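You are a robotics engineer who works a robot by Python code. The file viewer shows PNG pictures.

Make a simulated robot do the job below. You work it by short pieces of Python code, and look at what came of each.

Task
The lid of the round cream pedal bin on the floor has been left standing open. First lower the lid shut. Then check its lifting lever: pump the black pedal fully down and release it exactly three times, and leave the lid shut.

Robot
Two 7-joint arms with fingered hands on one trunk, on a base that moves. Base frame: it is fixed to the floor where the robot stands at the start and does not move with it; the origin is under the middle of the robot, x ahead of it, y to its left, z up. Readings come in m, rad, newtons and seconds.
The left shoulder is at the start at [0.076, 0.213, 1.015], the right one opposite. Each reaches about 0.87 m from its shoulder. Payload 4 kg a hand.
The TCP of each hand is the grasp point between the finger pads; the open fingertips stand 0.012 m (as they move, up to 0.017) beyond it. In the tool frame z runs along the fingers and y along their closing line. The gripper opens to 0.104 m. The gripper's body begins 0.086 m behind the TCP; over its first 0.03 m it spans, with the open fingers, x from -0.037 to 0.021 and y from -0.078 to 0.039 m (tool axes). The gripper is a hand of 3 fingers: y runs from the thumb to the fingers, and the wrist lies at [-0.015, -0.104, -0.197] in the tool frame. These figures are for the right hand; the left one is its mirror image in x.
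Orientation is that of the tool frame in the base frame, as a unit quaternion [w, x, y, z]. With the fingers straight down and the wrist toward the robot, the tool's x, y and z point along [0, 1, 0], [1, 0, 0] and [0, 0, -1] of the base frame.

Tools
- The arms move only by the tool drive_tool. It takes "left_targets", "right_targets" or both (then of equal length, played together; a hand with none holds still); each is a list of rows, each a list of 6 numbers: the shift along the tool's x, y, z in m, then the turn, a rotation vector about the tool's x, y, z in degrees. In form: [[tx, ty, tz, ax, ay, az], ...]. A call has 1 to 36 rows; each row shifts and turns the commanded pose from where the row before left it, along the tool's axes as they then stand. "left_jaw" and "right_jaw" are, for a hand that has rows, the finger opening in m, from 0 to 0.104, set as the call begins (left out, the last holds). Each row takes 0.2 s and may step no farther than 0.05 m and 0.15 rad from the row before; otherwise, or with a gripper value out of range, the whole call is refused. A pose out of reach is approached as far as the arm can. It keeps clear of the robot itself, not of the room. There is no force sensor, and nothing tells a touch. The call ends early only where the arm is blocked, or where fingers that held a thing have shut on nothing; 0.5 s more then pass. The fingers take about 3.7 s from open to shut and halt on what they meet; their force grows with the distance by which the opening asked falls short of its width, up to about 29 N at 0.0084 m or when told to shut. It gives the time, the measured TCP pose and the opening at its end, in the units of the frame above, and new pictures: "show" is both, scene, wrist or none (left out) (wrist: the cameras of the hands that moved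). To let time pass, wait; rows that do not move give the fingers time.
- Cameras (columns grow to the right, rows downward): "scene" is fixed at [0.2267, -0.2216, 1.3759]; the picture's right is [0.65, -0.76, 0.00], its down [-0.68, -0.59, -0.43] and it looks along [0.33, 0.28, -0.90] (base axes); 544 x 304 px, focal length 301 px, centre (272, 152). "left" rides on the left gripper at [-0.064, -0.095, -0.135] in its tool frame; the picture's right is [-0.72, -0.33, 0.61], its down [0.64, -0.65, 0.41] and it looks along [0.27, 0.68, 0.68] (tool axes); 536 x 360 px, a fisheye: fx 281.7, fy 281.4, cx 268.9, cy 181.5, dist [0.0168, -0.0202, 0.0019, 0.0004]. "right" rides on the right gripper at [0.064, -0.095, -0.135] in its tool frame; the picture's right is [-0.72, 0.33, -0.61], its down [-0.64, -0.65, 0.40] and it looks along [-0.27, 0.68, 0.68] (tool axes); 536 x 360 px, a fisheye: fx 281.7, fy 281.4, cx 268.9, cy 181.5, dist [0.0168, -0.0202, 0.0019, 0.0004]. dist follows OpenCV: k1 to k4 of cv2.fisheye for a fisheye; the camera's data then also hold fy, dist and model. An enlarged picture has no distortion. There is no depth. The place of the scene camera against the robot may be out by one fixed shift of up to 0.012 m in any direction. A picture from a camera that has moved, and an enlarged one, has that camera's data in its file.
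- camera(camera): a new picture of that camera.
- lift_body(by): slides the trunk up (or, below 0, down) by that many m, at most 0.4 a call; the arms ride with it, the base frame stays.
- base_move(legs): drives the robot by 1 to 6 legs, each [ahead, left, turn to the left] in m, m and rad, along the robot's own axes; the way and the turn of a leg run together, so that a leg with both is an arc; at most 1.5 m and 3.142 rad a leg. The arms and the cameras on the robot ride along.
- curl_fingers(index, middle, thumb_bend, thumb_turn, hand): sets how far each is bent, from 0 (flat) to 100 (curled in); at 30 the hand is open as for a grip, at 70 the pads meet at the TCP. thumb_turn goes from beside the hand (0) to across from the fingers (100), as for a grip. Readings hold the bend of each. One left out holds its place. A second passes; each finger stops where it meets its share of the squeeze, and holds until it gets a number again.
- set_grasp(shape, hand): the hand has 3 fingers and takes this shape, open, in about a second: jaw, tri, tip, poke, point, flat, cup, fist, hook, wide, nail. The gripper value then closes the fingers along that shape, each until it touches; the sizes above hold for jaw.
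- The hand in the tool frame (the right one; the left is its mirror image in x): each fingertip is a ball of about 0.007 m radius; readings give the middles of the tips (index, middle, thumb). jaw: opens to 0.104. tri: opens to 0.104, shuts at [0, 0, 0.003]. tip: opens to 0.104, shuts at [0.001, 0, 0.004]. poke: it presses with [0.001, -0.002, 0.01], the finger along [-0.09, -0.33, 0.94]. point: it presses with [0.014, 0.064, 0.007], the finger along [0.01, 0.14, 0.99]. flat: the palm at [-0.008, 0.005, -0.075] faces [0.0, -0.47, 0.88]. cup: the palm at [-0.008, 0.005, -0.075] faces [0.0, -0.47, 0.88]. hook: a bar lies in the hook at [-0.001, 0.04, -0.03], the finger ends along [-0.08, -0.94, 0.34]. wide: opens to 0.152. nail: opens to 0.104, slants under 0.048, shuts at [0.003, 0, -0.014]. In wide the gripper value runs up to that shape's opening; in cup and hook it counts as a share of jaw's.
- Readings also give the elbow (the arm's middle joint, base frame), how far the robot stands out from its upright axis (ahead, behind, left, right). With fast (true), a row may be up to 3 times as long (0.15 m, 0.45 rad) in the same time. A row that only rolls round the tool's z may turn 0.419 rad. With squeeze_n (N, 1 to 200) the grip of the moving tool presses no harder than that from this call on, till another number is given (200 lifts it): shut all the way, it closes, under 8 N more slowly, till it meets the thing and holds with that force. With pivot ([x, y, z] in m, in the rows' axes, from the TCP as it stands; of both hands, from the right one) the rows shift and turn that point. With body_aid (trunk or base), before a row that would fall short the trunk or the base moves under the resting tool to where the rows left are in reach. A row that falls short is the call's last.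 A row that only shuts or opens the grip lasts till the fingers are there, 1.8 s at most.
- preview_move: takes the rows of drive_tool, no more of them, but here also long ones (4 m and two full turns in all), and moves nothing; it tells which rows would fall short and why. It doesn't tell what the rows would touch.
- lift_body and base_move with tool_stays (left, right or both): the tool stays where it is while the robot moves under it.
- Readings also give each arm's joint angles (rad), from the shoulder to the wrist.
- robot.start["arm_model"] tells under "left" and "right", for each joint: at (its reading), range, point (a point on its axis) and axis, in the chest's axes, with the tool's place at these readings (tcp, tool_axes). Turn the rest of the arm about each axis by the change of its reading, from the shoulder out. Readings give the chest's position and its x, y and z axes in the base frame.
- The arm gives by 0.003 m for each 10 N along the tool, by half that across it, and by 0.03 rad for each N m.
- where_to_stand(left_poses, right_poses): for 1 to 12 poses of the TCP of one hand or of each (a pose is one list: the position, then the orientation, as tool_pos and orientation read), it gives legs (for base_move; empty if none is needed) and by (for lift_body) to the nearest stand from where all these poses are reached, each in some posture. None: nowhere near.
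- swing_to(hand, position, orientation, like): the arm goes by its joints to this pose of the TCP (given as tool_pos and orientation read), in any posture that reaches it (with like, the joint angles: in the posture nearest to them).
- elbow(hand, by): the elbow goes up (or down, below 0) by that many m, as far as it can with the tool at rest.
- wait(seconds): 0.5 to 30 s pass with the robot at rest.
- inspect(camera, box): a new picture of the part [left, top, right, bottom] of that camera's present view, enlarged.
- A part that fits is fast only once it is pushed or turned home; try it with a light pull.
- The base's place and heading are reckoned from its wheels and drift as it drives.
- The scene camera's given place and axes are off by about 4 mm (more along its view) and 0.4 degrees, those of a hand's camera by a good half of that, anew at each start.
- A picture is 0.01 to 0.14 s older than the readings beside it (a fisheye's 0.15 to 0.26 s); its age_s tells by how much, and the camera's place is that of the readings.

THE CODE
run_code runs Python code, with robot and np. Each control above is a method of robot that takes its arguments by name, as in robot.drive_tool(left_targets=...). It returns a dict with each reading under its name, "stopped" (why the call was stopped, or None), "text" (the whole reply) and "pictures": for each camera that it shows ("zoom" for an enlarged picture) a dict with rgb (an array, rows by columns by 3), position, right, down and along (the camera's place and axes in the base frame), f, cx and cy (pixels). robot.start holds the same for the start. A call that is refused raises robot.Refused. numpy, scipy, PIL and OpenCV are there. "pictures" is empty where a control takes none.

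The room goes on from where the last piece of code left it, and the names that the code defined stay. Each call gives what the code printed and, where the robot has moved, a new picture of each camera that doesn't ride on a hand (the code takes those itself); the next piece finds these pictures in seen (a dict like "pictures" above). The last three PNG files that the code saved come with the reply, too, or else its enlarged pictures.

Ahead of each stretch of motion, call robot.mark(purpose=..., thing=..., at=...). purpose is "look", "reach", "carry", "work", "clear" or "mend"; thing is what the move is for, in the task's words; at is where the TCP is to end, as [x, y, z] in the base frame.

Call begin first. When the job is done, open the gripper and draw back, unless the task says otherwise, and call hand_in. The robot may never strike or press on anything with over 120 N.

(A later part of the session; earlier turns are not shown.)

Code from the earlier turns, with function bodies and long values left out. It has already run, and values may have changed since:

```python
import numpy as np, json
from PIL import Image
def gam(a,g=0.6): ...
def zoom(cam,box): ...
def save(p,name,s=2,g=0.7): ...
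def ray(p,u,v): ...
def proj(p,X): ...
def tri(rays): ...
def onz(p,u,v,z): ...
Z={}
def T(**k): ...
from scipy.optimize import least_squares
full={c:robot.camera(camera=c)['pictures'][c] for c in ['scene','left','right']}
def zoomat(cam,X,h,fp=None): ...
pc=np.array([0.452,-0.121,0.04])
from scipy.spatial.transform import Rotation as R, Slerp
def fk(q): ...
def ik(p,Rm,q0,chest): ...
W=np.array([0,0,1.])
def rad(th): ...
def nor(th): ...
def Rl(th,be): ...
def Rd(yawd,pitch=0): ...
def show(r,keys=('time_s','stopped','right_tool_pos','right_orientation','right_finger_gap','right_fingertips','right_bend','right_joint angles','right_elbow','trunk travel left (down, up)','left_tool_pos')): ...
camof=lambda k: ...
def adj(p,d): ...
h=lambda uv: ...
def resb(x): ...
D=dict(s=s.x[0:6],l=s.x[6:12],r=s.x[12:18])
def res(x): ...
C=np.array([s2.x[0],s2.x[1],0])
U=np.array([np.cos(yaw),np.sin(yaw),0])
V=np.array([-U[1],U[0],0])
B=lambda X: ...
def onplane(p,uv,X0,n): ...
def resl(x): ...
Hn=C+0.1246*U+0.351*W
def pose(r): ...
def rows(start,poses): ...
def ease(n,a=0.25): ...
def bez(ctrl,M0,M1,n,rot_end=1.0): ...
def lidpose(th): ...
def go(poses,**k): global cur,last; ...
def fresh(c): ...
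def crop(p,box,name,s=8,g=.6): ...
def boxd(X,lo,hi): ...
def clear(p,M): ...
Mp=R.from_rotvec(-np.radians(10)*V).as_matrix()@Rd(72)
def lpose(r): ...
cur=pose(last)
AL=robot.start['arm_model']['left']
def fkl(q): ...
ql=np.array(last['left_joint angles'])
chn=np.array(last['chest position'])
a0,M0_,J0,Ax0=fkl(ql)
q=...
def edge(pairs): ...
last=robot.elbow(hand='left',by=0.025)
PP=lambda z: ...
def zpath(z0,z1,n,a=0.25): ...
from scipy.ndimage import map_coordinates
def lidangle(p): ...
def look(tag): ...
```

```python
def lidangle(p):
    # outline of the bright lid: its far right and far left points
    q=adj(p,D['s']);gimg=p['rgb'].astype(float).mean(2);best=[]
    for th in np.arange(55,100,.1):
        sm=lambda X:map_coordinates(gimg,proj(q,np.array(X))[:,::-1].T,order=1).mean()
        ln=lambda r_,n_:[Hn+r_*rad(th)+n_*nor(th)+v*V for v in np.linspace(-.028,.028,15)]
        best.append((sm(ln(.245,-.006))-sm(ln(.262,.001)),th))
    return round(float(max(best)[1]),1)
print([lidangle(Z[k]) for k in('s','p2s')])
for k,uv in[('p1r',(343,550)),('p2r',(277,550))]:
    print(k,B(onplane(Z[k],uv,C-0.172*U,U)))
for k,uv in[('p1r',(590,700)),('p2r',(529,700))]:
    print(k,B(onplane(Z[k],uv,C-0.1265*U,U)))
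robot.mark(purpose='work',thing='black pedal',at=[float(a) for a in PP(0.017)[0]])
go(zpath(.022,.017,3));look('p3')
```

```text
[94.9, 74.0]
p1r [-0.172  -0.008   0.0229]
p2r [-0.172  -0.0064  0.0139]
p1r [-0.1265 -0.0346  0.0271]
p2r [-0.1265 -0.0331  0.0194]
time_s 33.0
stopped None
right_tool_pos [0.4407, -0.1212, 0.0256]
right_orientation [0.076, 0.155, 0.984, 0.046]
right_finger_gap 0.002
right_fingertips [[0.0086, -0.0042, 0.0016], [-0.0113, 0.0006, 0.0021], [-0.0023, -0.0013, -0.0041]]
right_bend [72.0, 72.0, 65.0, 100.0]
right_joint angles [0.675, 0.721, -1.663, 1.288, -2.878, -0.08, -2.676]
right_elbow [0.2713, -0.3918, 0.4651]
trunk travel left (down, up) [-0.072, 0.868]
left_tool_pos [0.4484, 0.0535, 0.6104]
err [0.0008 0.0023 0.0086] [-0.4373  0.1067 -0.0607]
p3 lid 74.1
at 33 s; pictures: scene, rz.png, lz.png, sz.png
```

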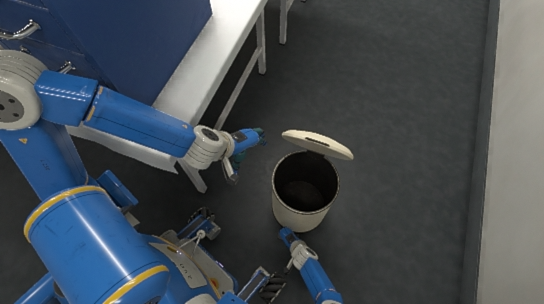

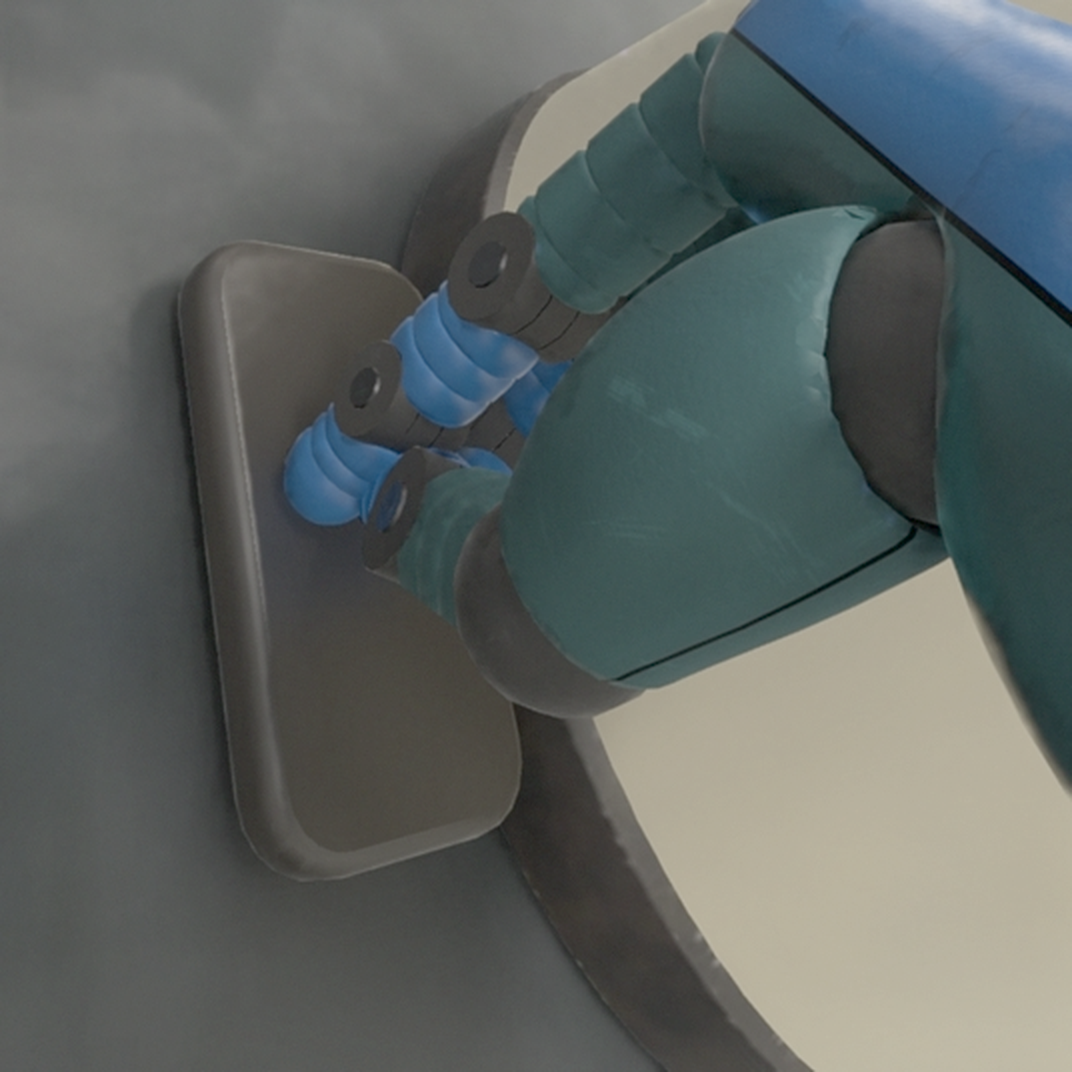

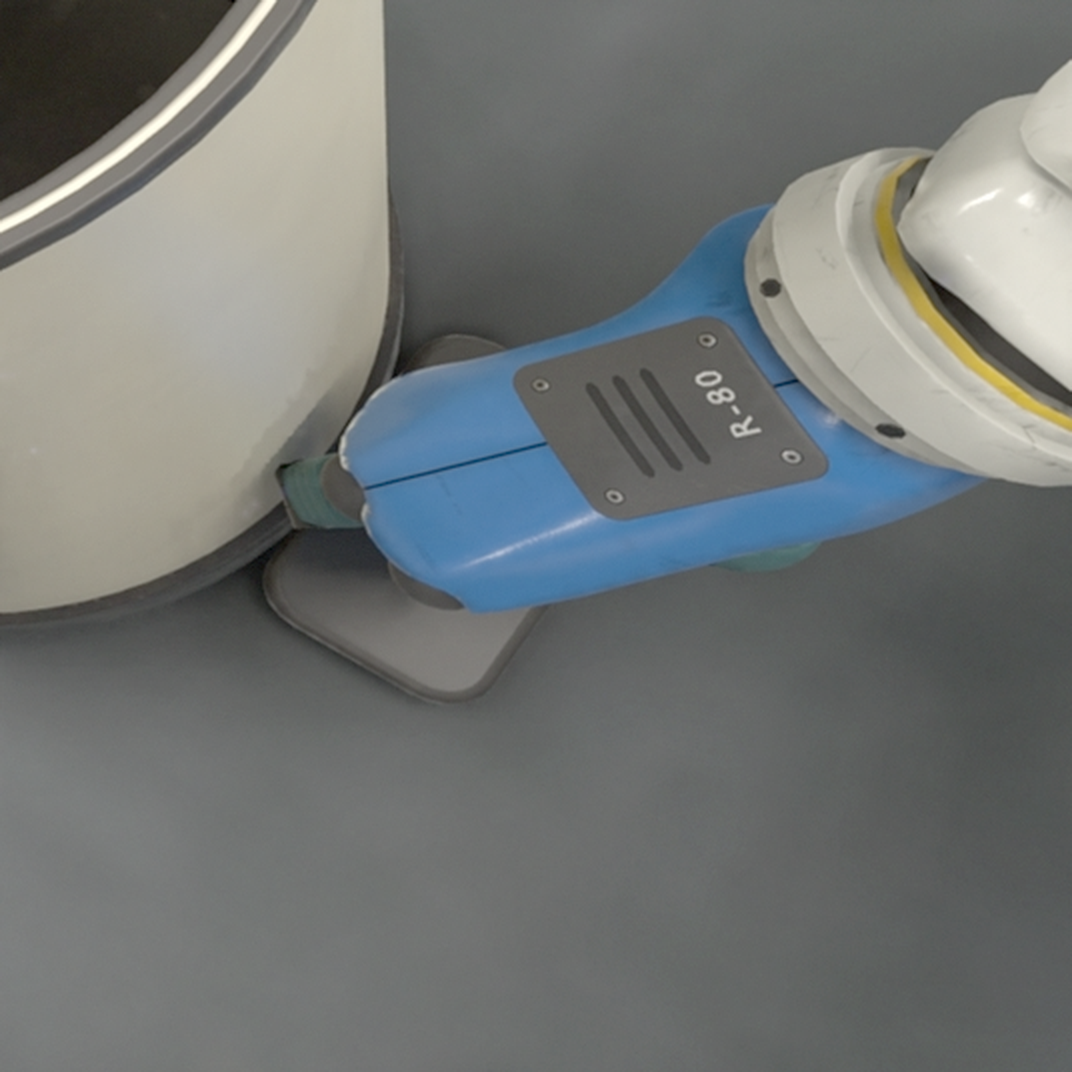

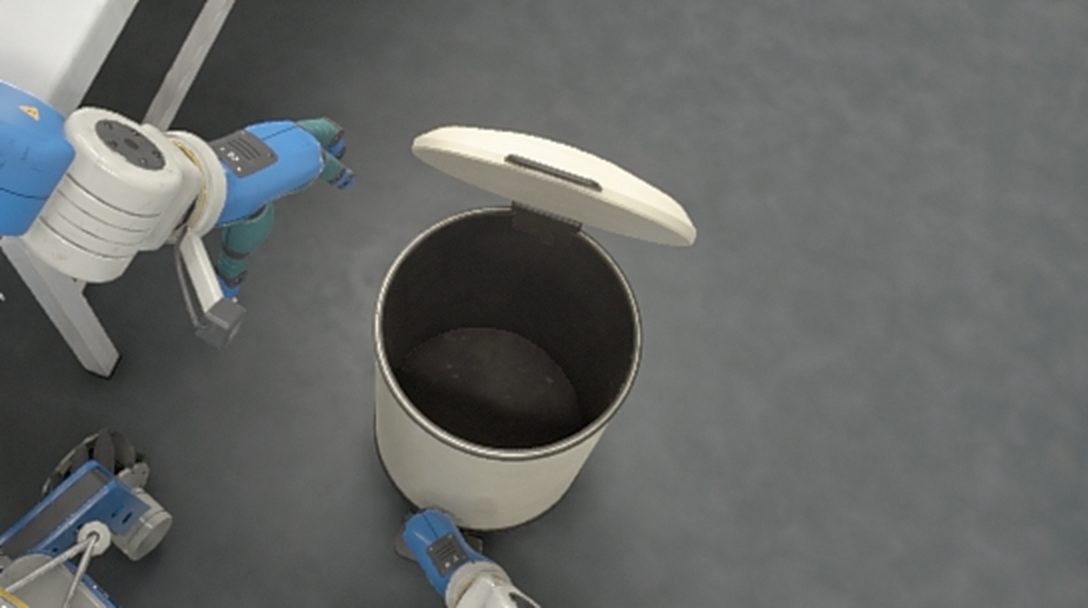

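```python
robot.mark(purpose='work',thing='black pedal',at=[float(a) for a in PP(0.064)[0]])
go(zpath(.017,.064,10));look('r1')
d=np.abs(Z['r1s']['rgb'].astype(float)-Z['p0s']['rgb'].astype(float))[90:240,180:330].mean();print('diff to shut',d)
```

```text
time_s 35.1
stopped None
right_tool_pos [0.441, -0.1229, 0.0623]
right_orientation [0.074, 0.155, 0.984, 0.04]
right_finger_gap 0.0014
right_fingertips [[0.0078, 0.0, 0.003], [-0.0121, 0.0005, 0.0031], [-0.0014, -0.0023, -0.0041]]
right_bend [71.0, 72.0, 65.0, 100.0]
right_joint angles [0.731, 0.822, -1.677, 1.47, -2.861, 0.009, -2.656]
right_elbow [0.2786, -0.4144, 0.4912]
trunk travel left (down, up) [-0.072, 0.868]
left_tool_pos [0.4493, 0.0532, 0.6095]
err [ 0.0011  0.0006 -0.0017] [ 0.275   0.2251 -0.1035]
r1 lid 63.3
diff to shut 0.8161333333333334
at 35 s; pictures: scene, rz.png, lz.png, sz.png
```

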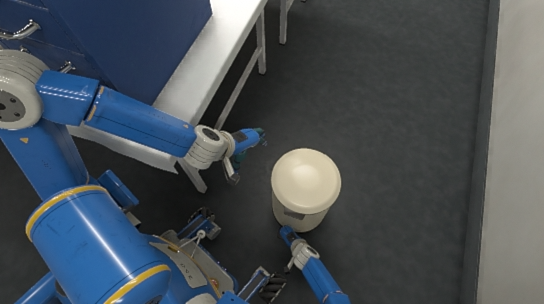

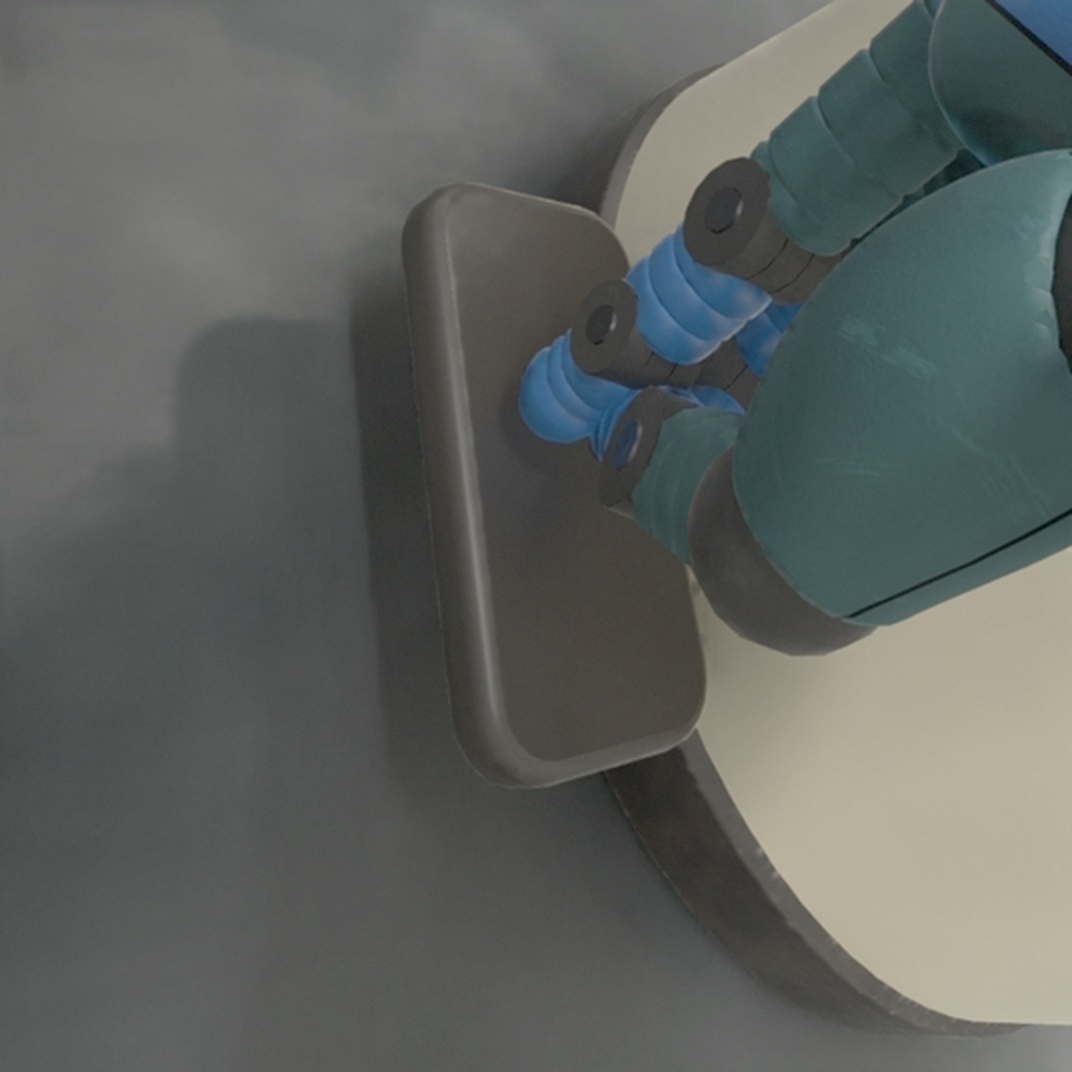

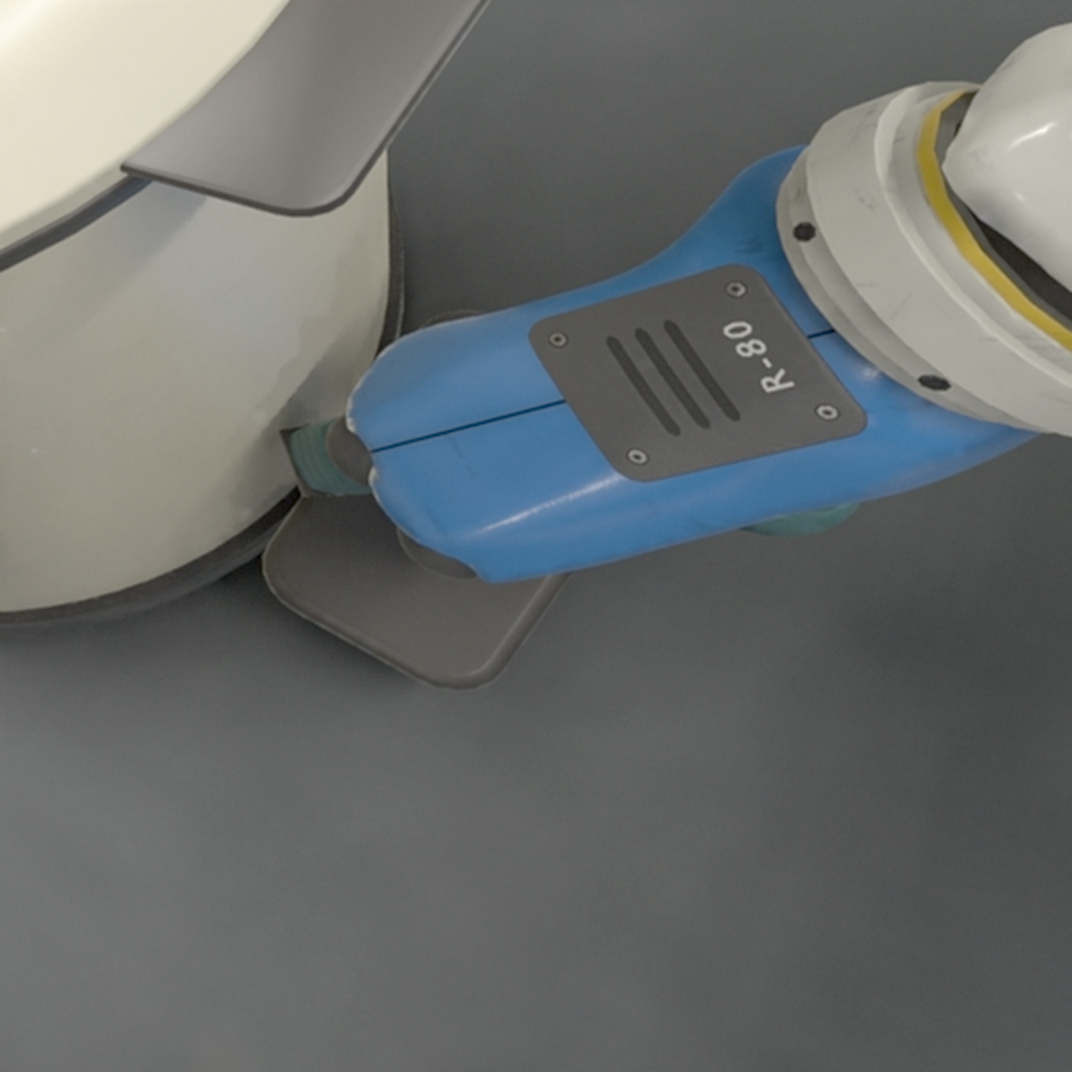

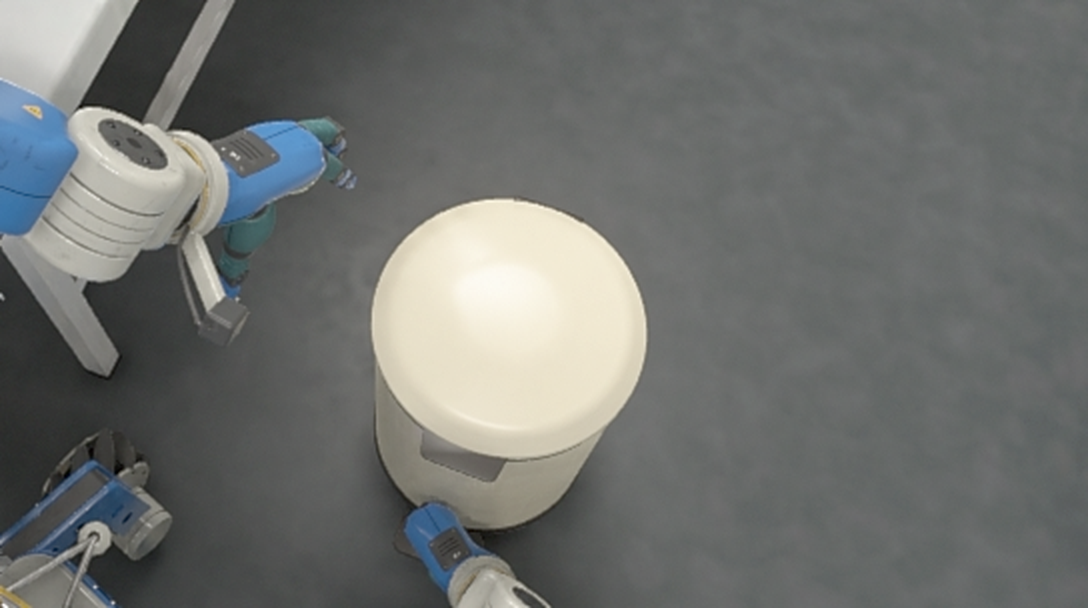

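```python
print('pedal front',B(onplane(Z['r1r'],(481,500),C-0.173*U,U)))
robot.mark(purpose='work',thing='black pedal',at=[float(a) for a in PP(0.025)[0]])
go(zpath(.064,.018,13));look('q2')
```

```text
pedal front [-0.173  -0.0094  0.0459]
time_s 38.2
stopped None
right_tool_pos [0.4416, -0.1188, 0.026]
right_orientation [0.077, 0.155, 0.984, 0.047]
right_finger_gap 0.0038
right_fingertips [[0.0052, -0.0022, 0.0022], [-0.0121, 0.0018, 0.0036], [-0.0045, -0.0052, -0.0028]]
right_bend [72.0, 71.0, 63.0, 100.0]
right_joint angles [0.672, 0.719, -1.66, 1.292, -2.878, -0.077, -2.683]
right_elbow [0.2672, -0.3927, 0.4607]
trunk travel left (down, up) [-0.072, 0.868]
left_tool_pos [0.4486, 0.0542, 0.61]
err [0.0017 0.0047 0.008 ] [-0.5678  0.0118 -0.0568]
q2 lid 74.0
at 38 s; pictures: scene, rz.png, lz.png, sz.png
```

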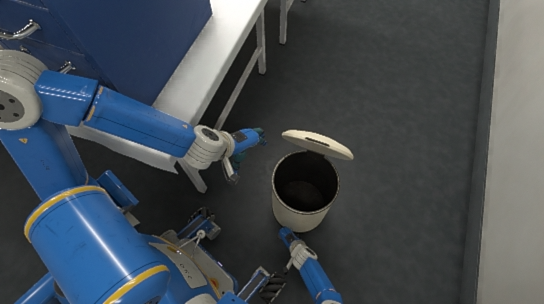

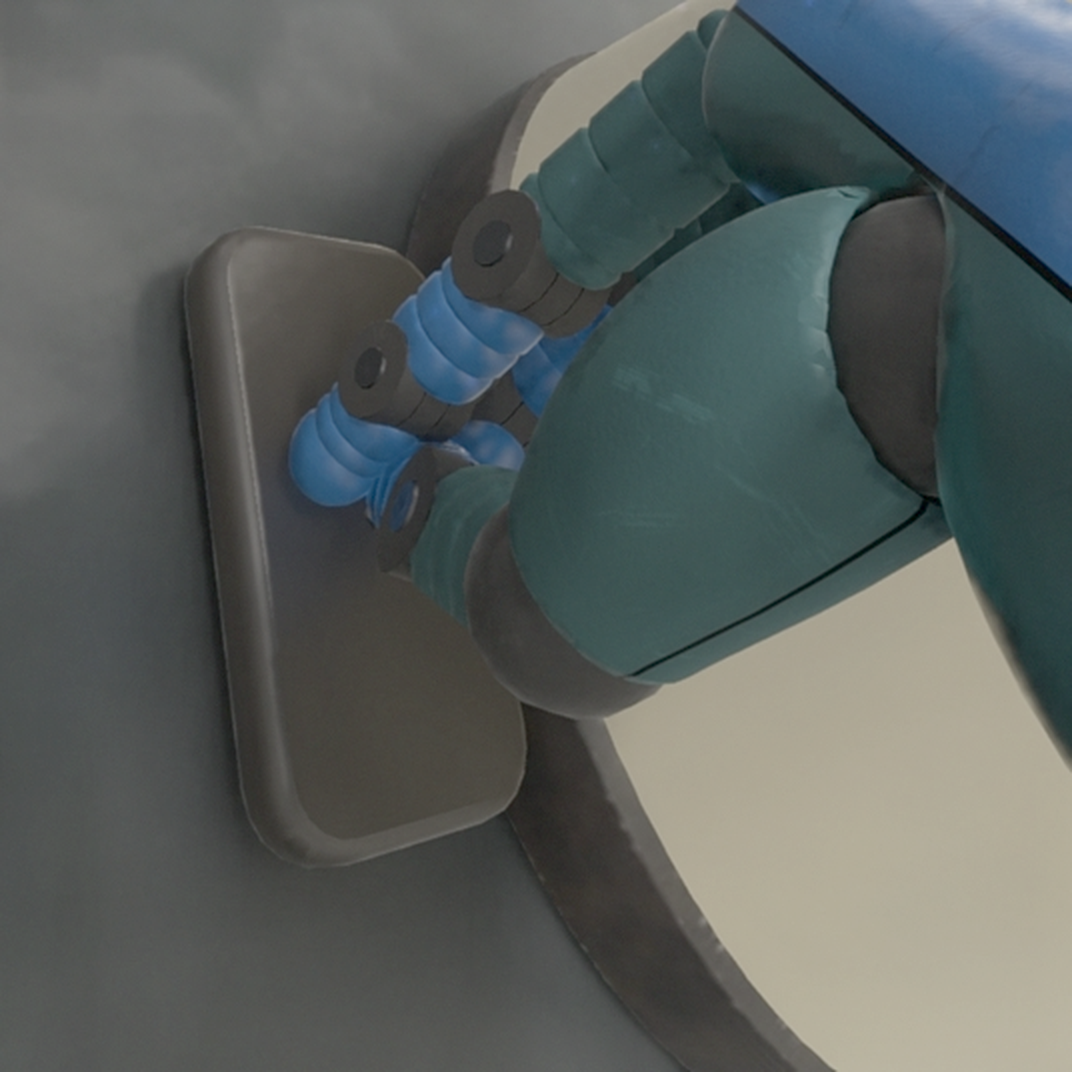

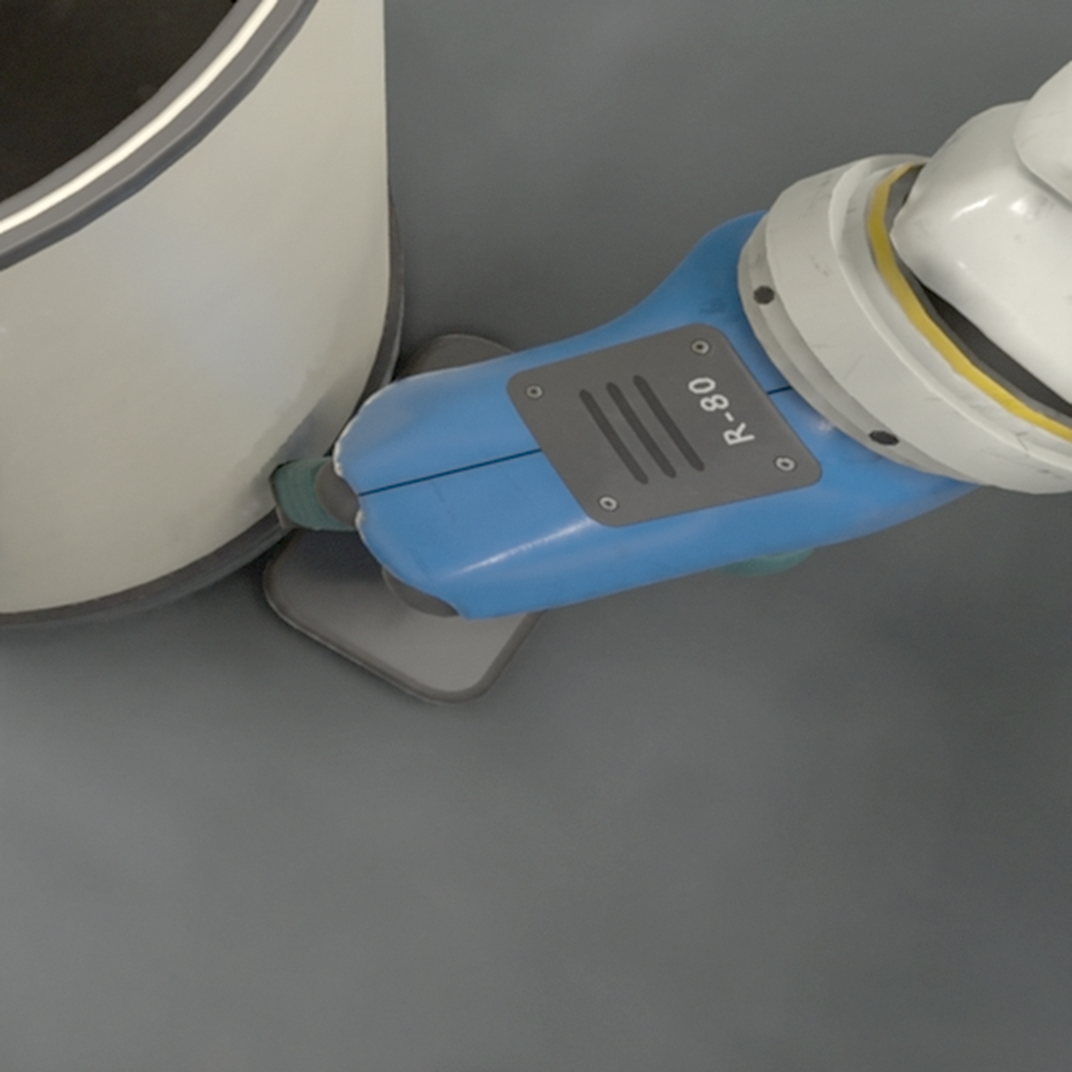

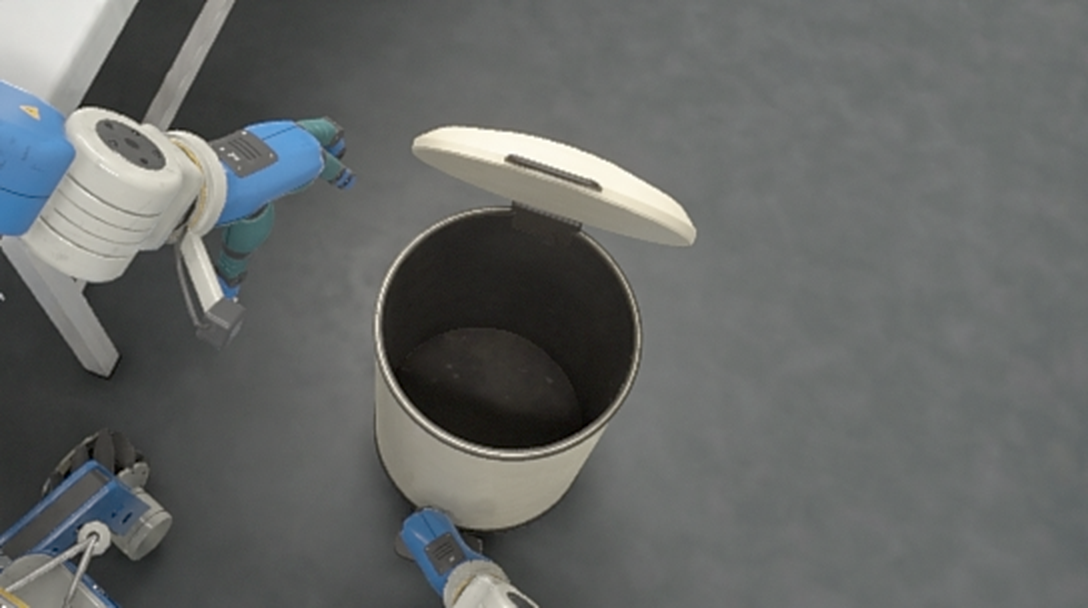

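```python
def shutdiff(k): return np.abs(Z[k]['rgb'].astype(float)-Z['p0s']['rgb'].astype(float))[90:240,180:330].mean()
robot.mark(purpose='work',thing='black pedal',at=[float(a) for a in PP(0.064)[0]])
go(zpath(.018,.064,10));look('r2');print('diff to shut',shutdiff('r2s'))
if last['stopped'] is None and shutdiff('r2s')<1.6:
    robot.mark(purpose='work',thing='black pedal',at=[float(a) for a in PP(0.025)[0]])
    go(zpath(.064,.018,13));look('q3')
    Image.fromarray(gam(np.hstack([Z['r2r']['rgb'],Z['q3r']['rgb']]),.6)).save('c1.png')
    Image.fromarray(gam(np.hstack([Z['r2s']['rgb'],Z['q3s']['rgb']]),.7)).save('c2.png')
```

```text
time_s 40.7
stopped None
right_tool_pos [0.4398, -0.1231, 0.0649]
right_orientation [0.074, 0.156, 0.984, 0.043]
right_finger_gap 0.0013
right_fingertips [[0.0058, 0.0006, 0.0037], [-0.012, 0.0037, 0.0048], [-0.0043, -0.0052, -0.0021]]
right_bend [71.0, 71.0, 64.0, 100.0]
right_joint angles [0.73, 0.824, -1.677, 1.475, -2.857, 0.01, -2.66]
right_elbow [0.2772, -0.4153, 0.4929]
trunk travel left (down, up) [-0.072, 0.868]
left_tool_pos [0.4491, 0.0528, 0.611]
err [-0.0001  0.0004  0.0009] [-0.0546  0.2738  0.0355]
r2 lid 63.3
diff to shut 0.8403259259259259
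time_s 43.5
stopped None
right_tool_pos [0.443, -0.1196, 0.0267]
right_orientation [0.076, 0.155, 0.984, 0.046]
right_finger_gap 0.0029
right_fingertips [[0.006, -0.002, 0.0029], [-0.0107, 0.002, 0.004], [-0.0052, -0.0069, -0.0019]]
right_bend [72.0, 71.0, 63.0, 100.0]
right_joint angles [0.675, 0.721, -1.665, 1.293, -2.873, -0.079, -2.681]
right_elbow [0.2704, -0.3917, 0.4644]
trunk travel left (down, up) [-0.072, 0.868]
left_tool_pos [0.4496, 0.0548, 0.6115]
err [0.0031 0.0039 0.0087] [-0.4373  0.1067 -0.0607]
q3 lid 74.1
at 44 s; pictures: scene, sz.png, c1.png, c2.png
```

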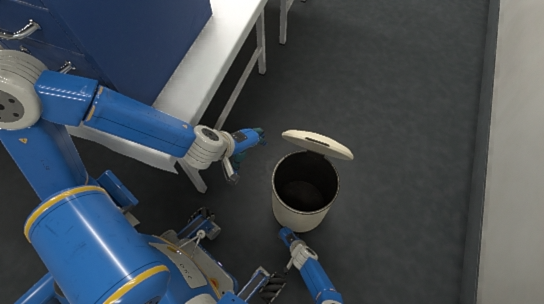

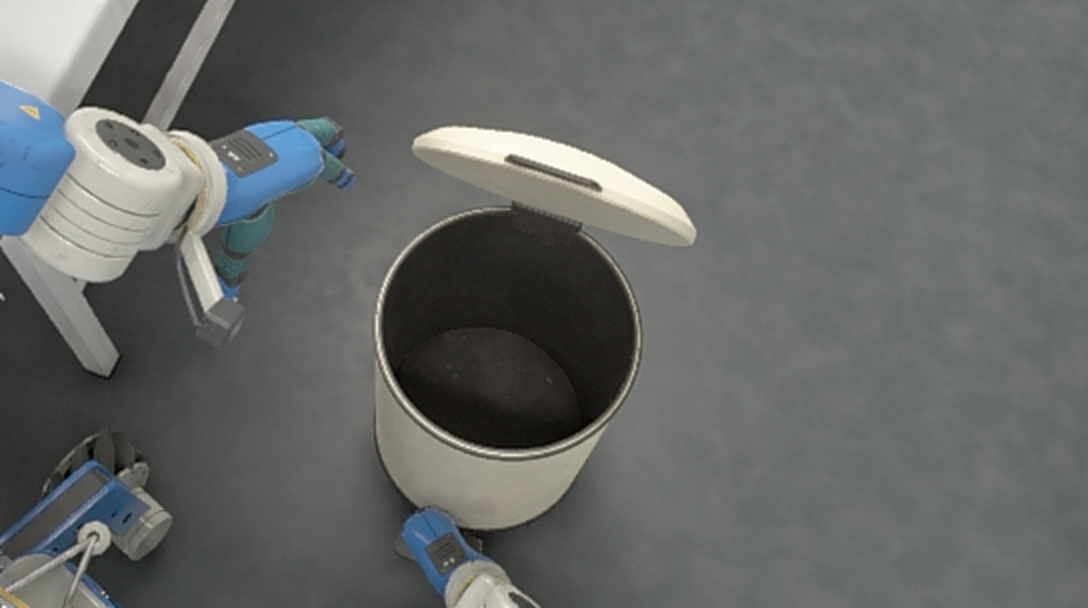

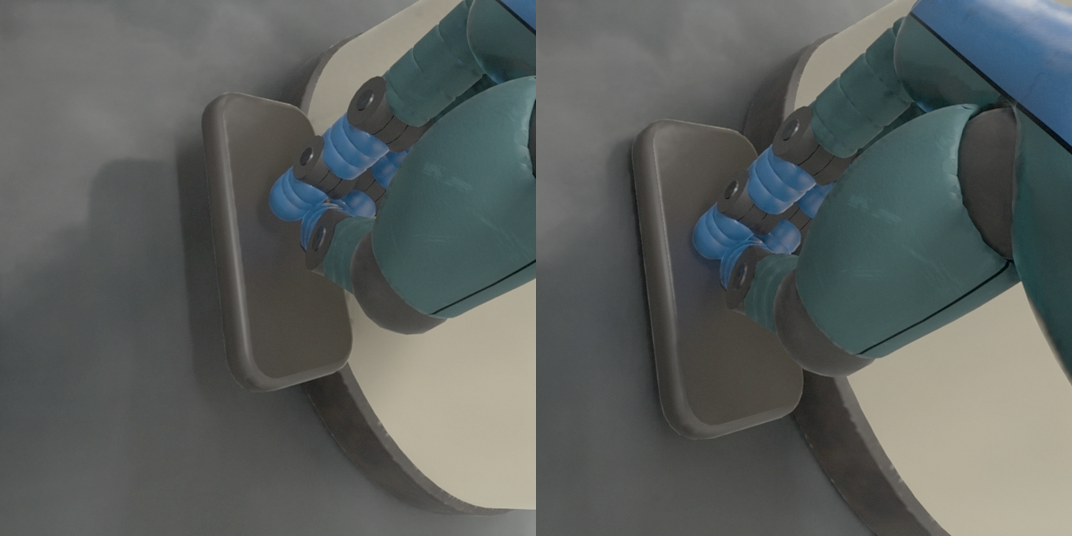

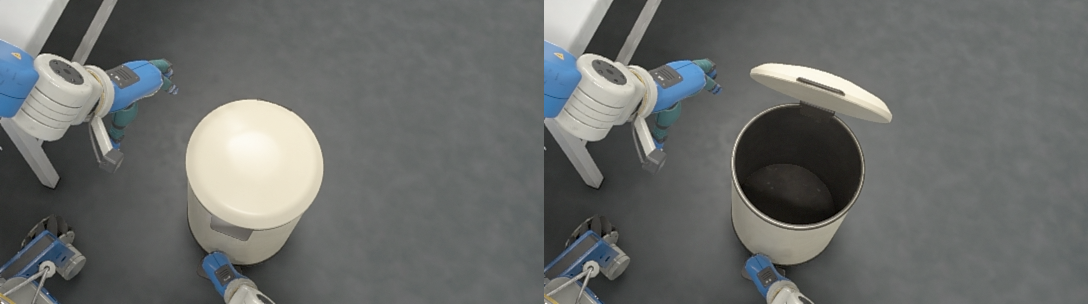

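```python
robot.mark(purpose='work',thing='black pedal',at=[float(a) for a in PP(0.066)[0]])
go(zpath(.018,.066,10));look('r3');print('diff to shut',shutdiff('r3s'))
end=C-0.225*U-0.11*V+0.29*W
ret=bez([cur[0],cur[0]-0.03*U-0.025*V+0.06*W,end],Mp,Mp,12,1.0)
cl=[clear(*x) for x in ret];print(cl)
pv=robot.preview_move(right_targets=rows(cur,ret))['text'];print(pv)
if last['stopped'] is None and shutdiff('r3s')<1.6 and pv.startswith('every row') and min(c[1][0] for c in cl)>0.015:
    robot.mark(purpose='clear',thing='pedal bin',at=[float(a) for a in end])
    go(ret,right_jaw=0.104)
    Z['ends']=zoom('scene',[255,98,375,252]);print('diff to shut',shutdiff('ends'))
    save(Z['ends'],'sz.png');save(zoom('left',[315,50,530,280]),'lz.png')
    Image.fromarray(gam(np.hstack([full['scene']['rgb'],fresh('scene')['rgb']]),.7)).resize((1632,456),Image.LANCZOS).save('c1.png')
```

```text
time_s 46.0
stopped None
right_tool_pos [0.4411, -0.1242, 0.0649]
right_orientation [0.074, 0.156, 0.984, 0.042]
right_finger_gap 0.0037
right_fingertips [[0.0059, -0.0039, 0.0007], [-0.0088, -0.0001, 0.0013], [-0.003, -0.006, -0.001]]
right_bend [73.0, 72.0, 64.0, 100.0]
right_joint angles [0.735, 0.829, -1.681, 1.48, -2.854, 0.01, -2.66]
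right_elbow [0.2761, -0.4158, 0.4936]
trunk travel left (down, up) [-0.072, 0.868]
left_tool_pos [0.4492, 0.0529, 0.6102]
err [ 0.0012 -0.0007 -0.0011] [0.0581 0.256  0.0268]
r3 lid 63.3
diff to shut 0.8604148148148149
[[(0.01, 'kn'), (0.012, 'cam')], [(0.015, 'kn'), (0.024, 'cam')], [(0.023, 'kn'), (0.037, 'cam')], [(0.032, 'kn'), (0.05, 'cam')], [(0.041, 'kn'), (0.071, 'cam')], [(0.05, 'kn'), (0.095, 'cam')], [(0.059, 'kn'), (0.116, 'kn2')], [(0.069, 'kn'), (0.126, 'kn2')], [(0.079, 'kn'), (0.14, 'kn2')], [(0.088, 'kn'), (0.156, 'kn2')], [(0.093, 'kn'), (0.166, 'kn2')], [(0.095, 'kn'), (0.169, 'kn2')]]
every row is in reach
right fingertips at the last pose, as now bent (base frame): [[0.41, -0.252, 0.288], [0.425, -0.253, 0.289], [0.417, -0.257, 0.291]]
at 46 s; pictures: scene, rz.png, lz.png, sz.png
```

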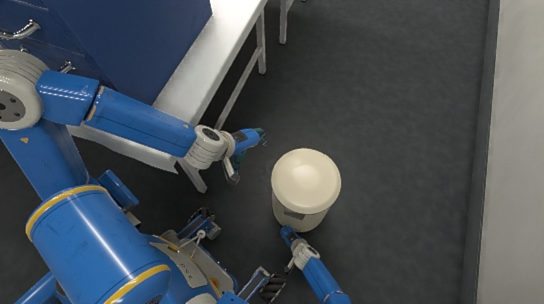

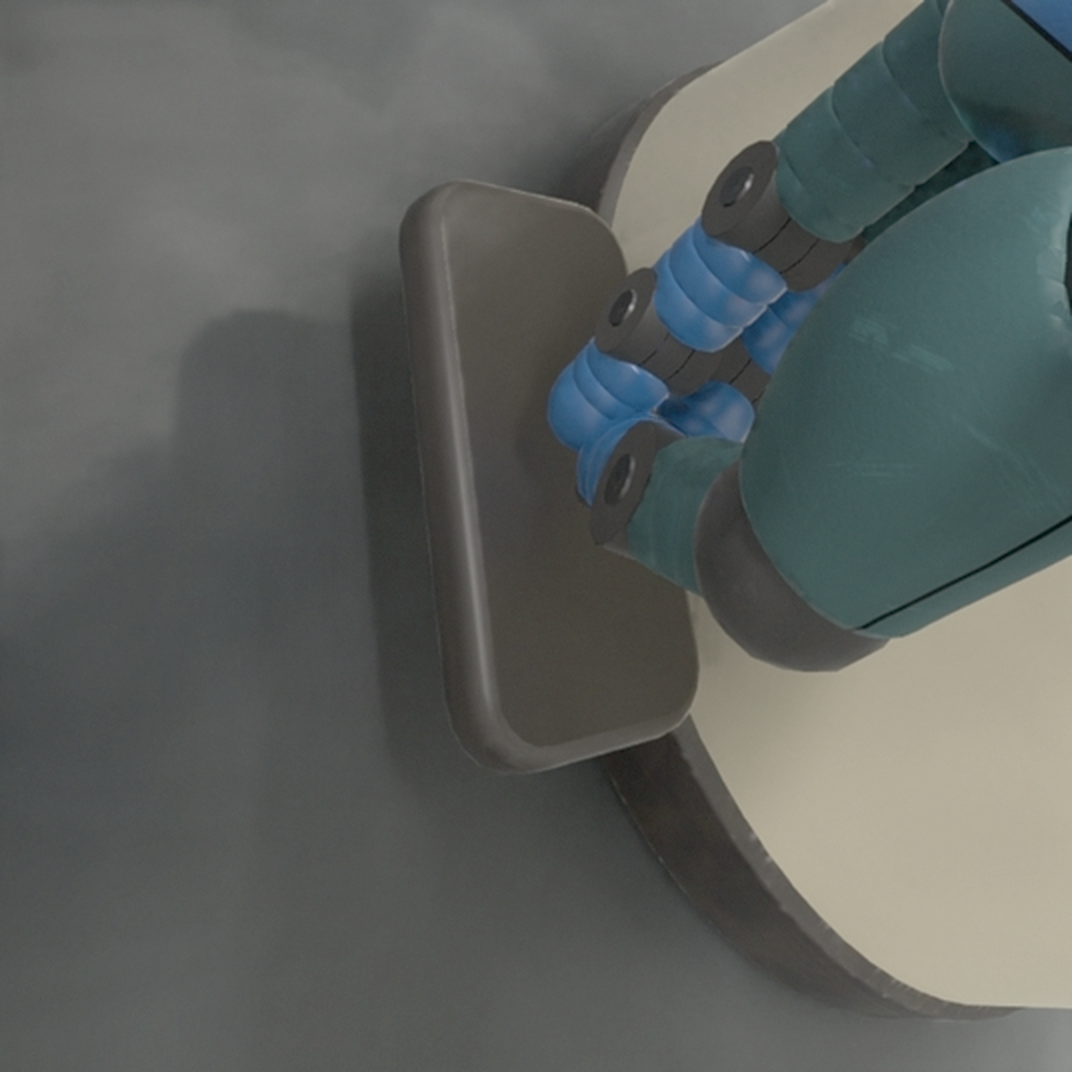

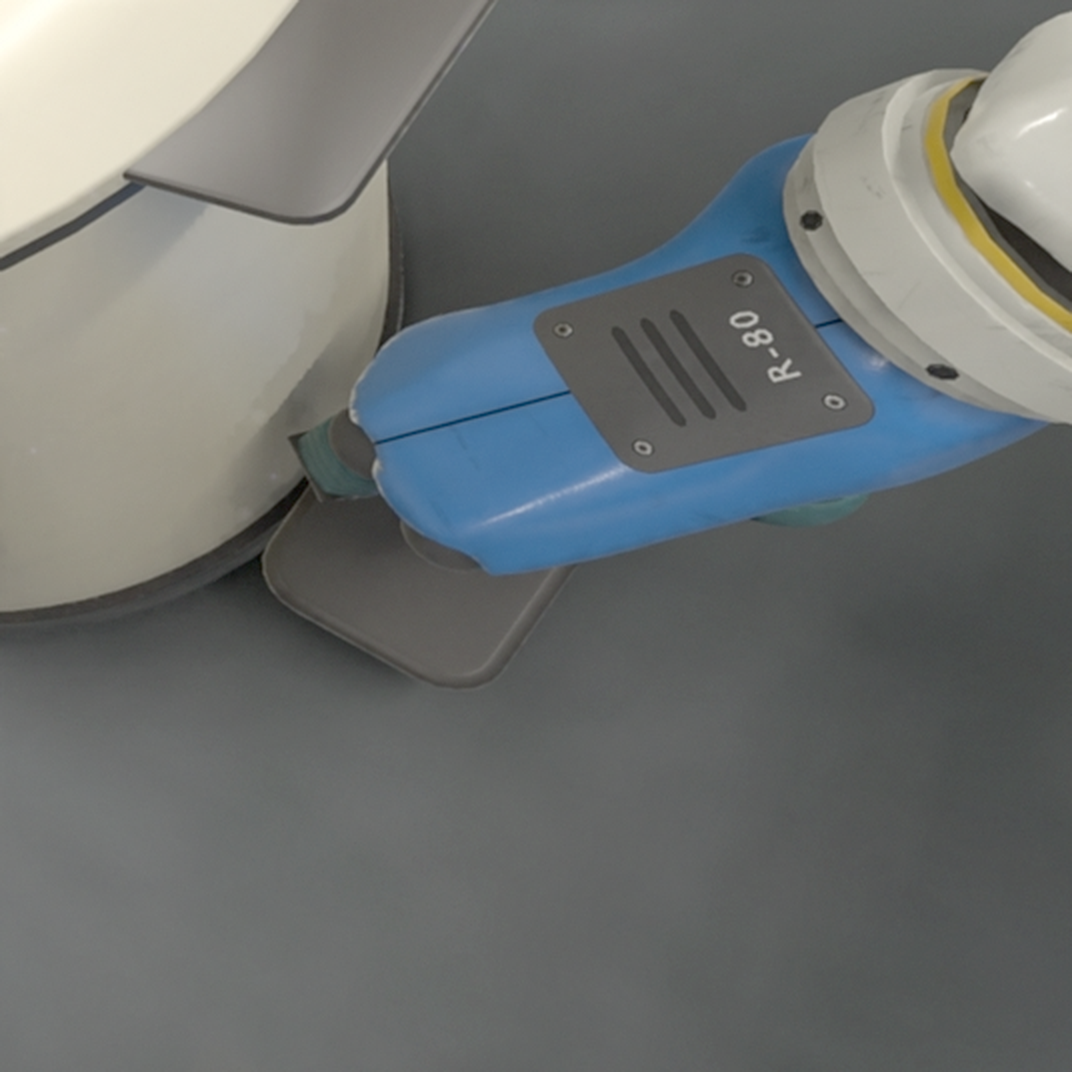

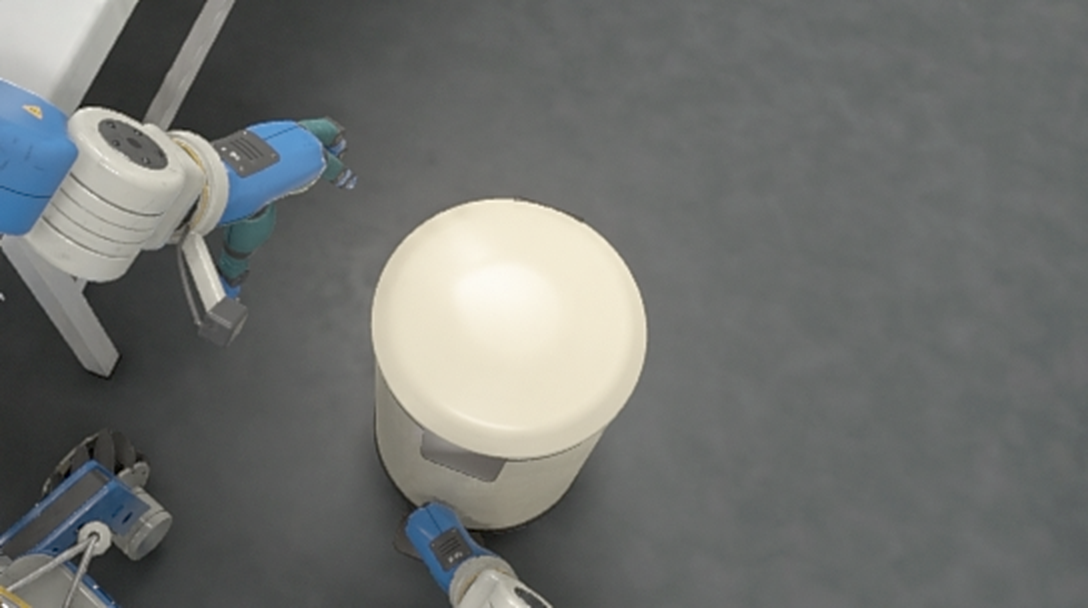

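```python
robot.mark(purpose='clear',thing='pedal bin',at=[float(a) for a in end])
go(ret,right_jaw=0.104)
Z['ends']=zoom('scene',[255,98,375,252]);print('diff to shut',shutdiff('ends'),last['left_elbow'])
save(Z['ends'],'sz.png');save(zoom('left',[315,50,530,280]),'lz.png')
Image.fromarray(gam(np.hstack([full['scene']['rgb'],fresh('scene')['rgb']]),.7)).resize((1632,456),Image.LANCZOS).save('c1.png')
```

```text
time_s 48.9
stopped None
right_tool_pos [0.4154, -0.2495, 0.2891]
right_orientation [0.074, 0.156, 0.984, 0.043]
right_finger_gap 0.1014
right_fingertips [[0.0071, 0.059, 0.0022], [-0.0105, 0.0583, 0.0034], [0.0009, -0.0606, 0.0019]]
right_bend [30.0, 30.0, 30.0, 97.0]
right_joint angles [1.496, 1.487, -2.29, 2.101, -2.796, -0.14, -2.519]
right_elbow [0.2286, -0.5029, 0.7292]
trunk travel left (down, up) [-0.072, 0.868]
left_tool_pos [0.4492, 0.0527, 0.6101]
err [ 0.001   0.0003 -0.0009] [-0.0546  0.2738  0.0355]
diff to shut 0.9264 [0.175, 0.2729, 0.9969]
at 49 s; pictures: scene, sz.png, lz.png, c1.png
```

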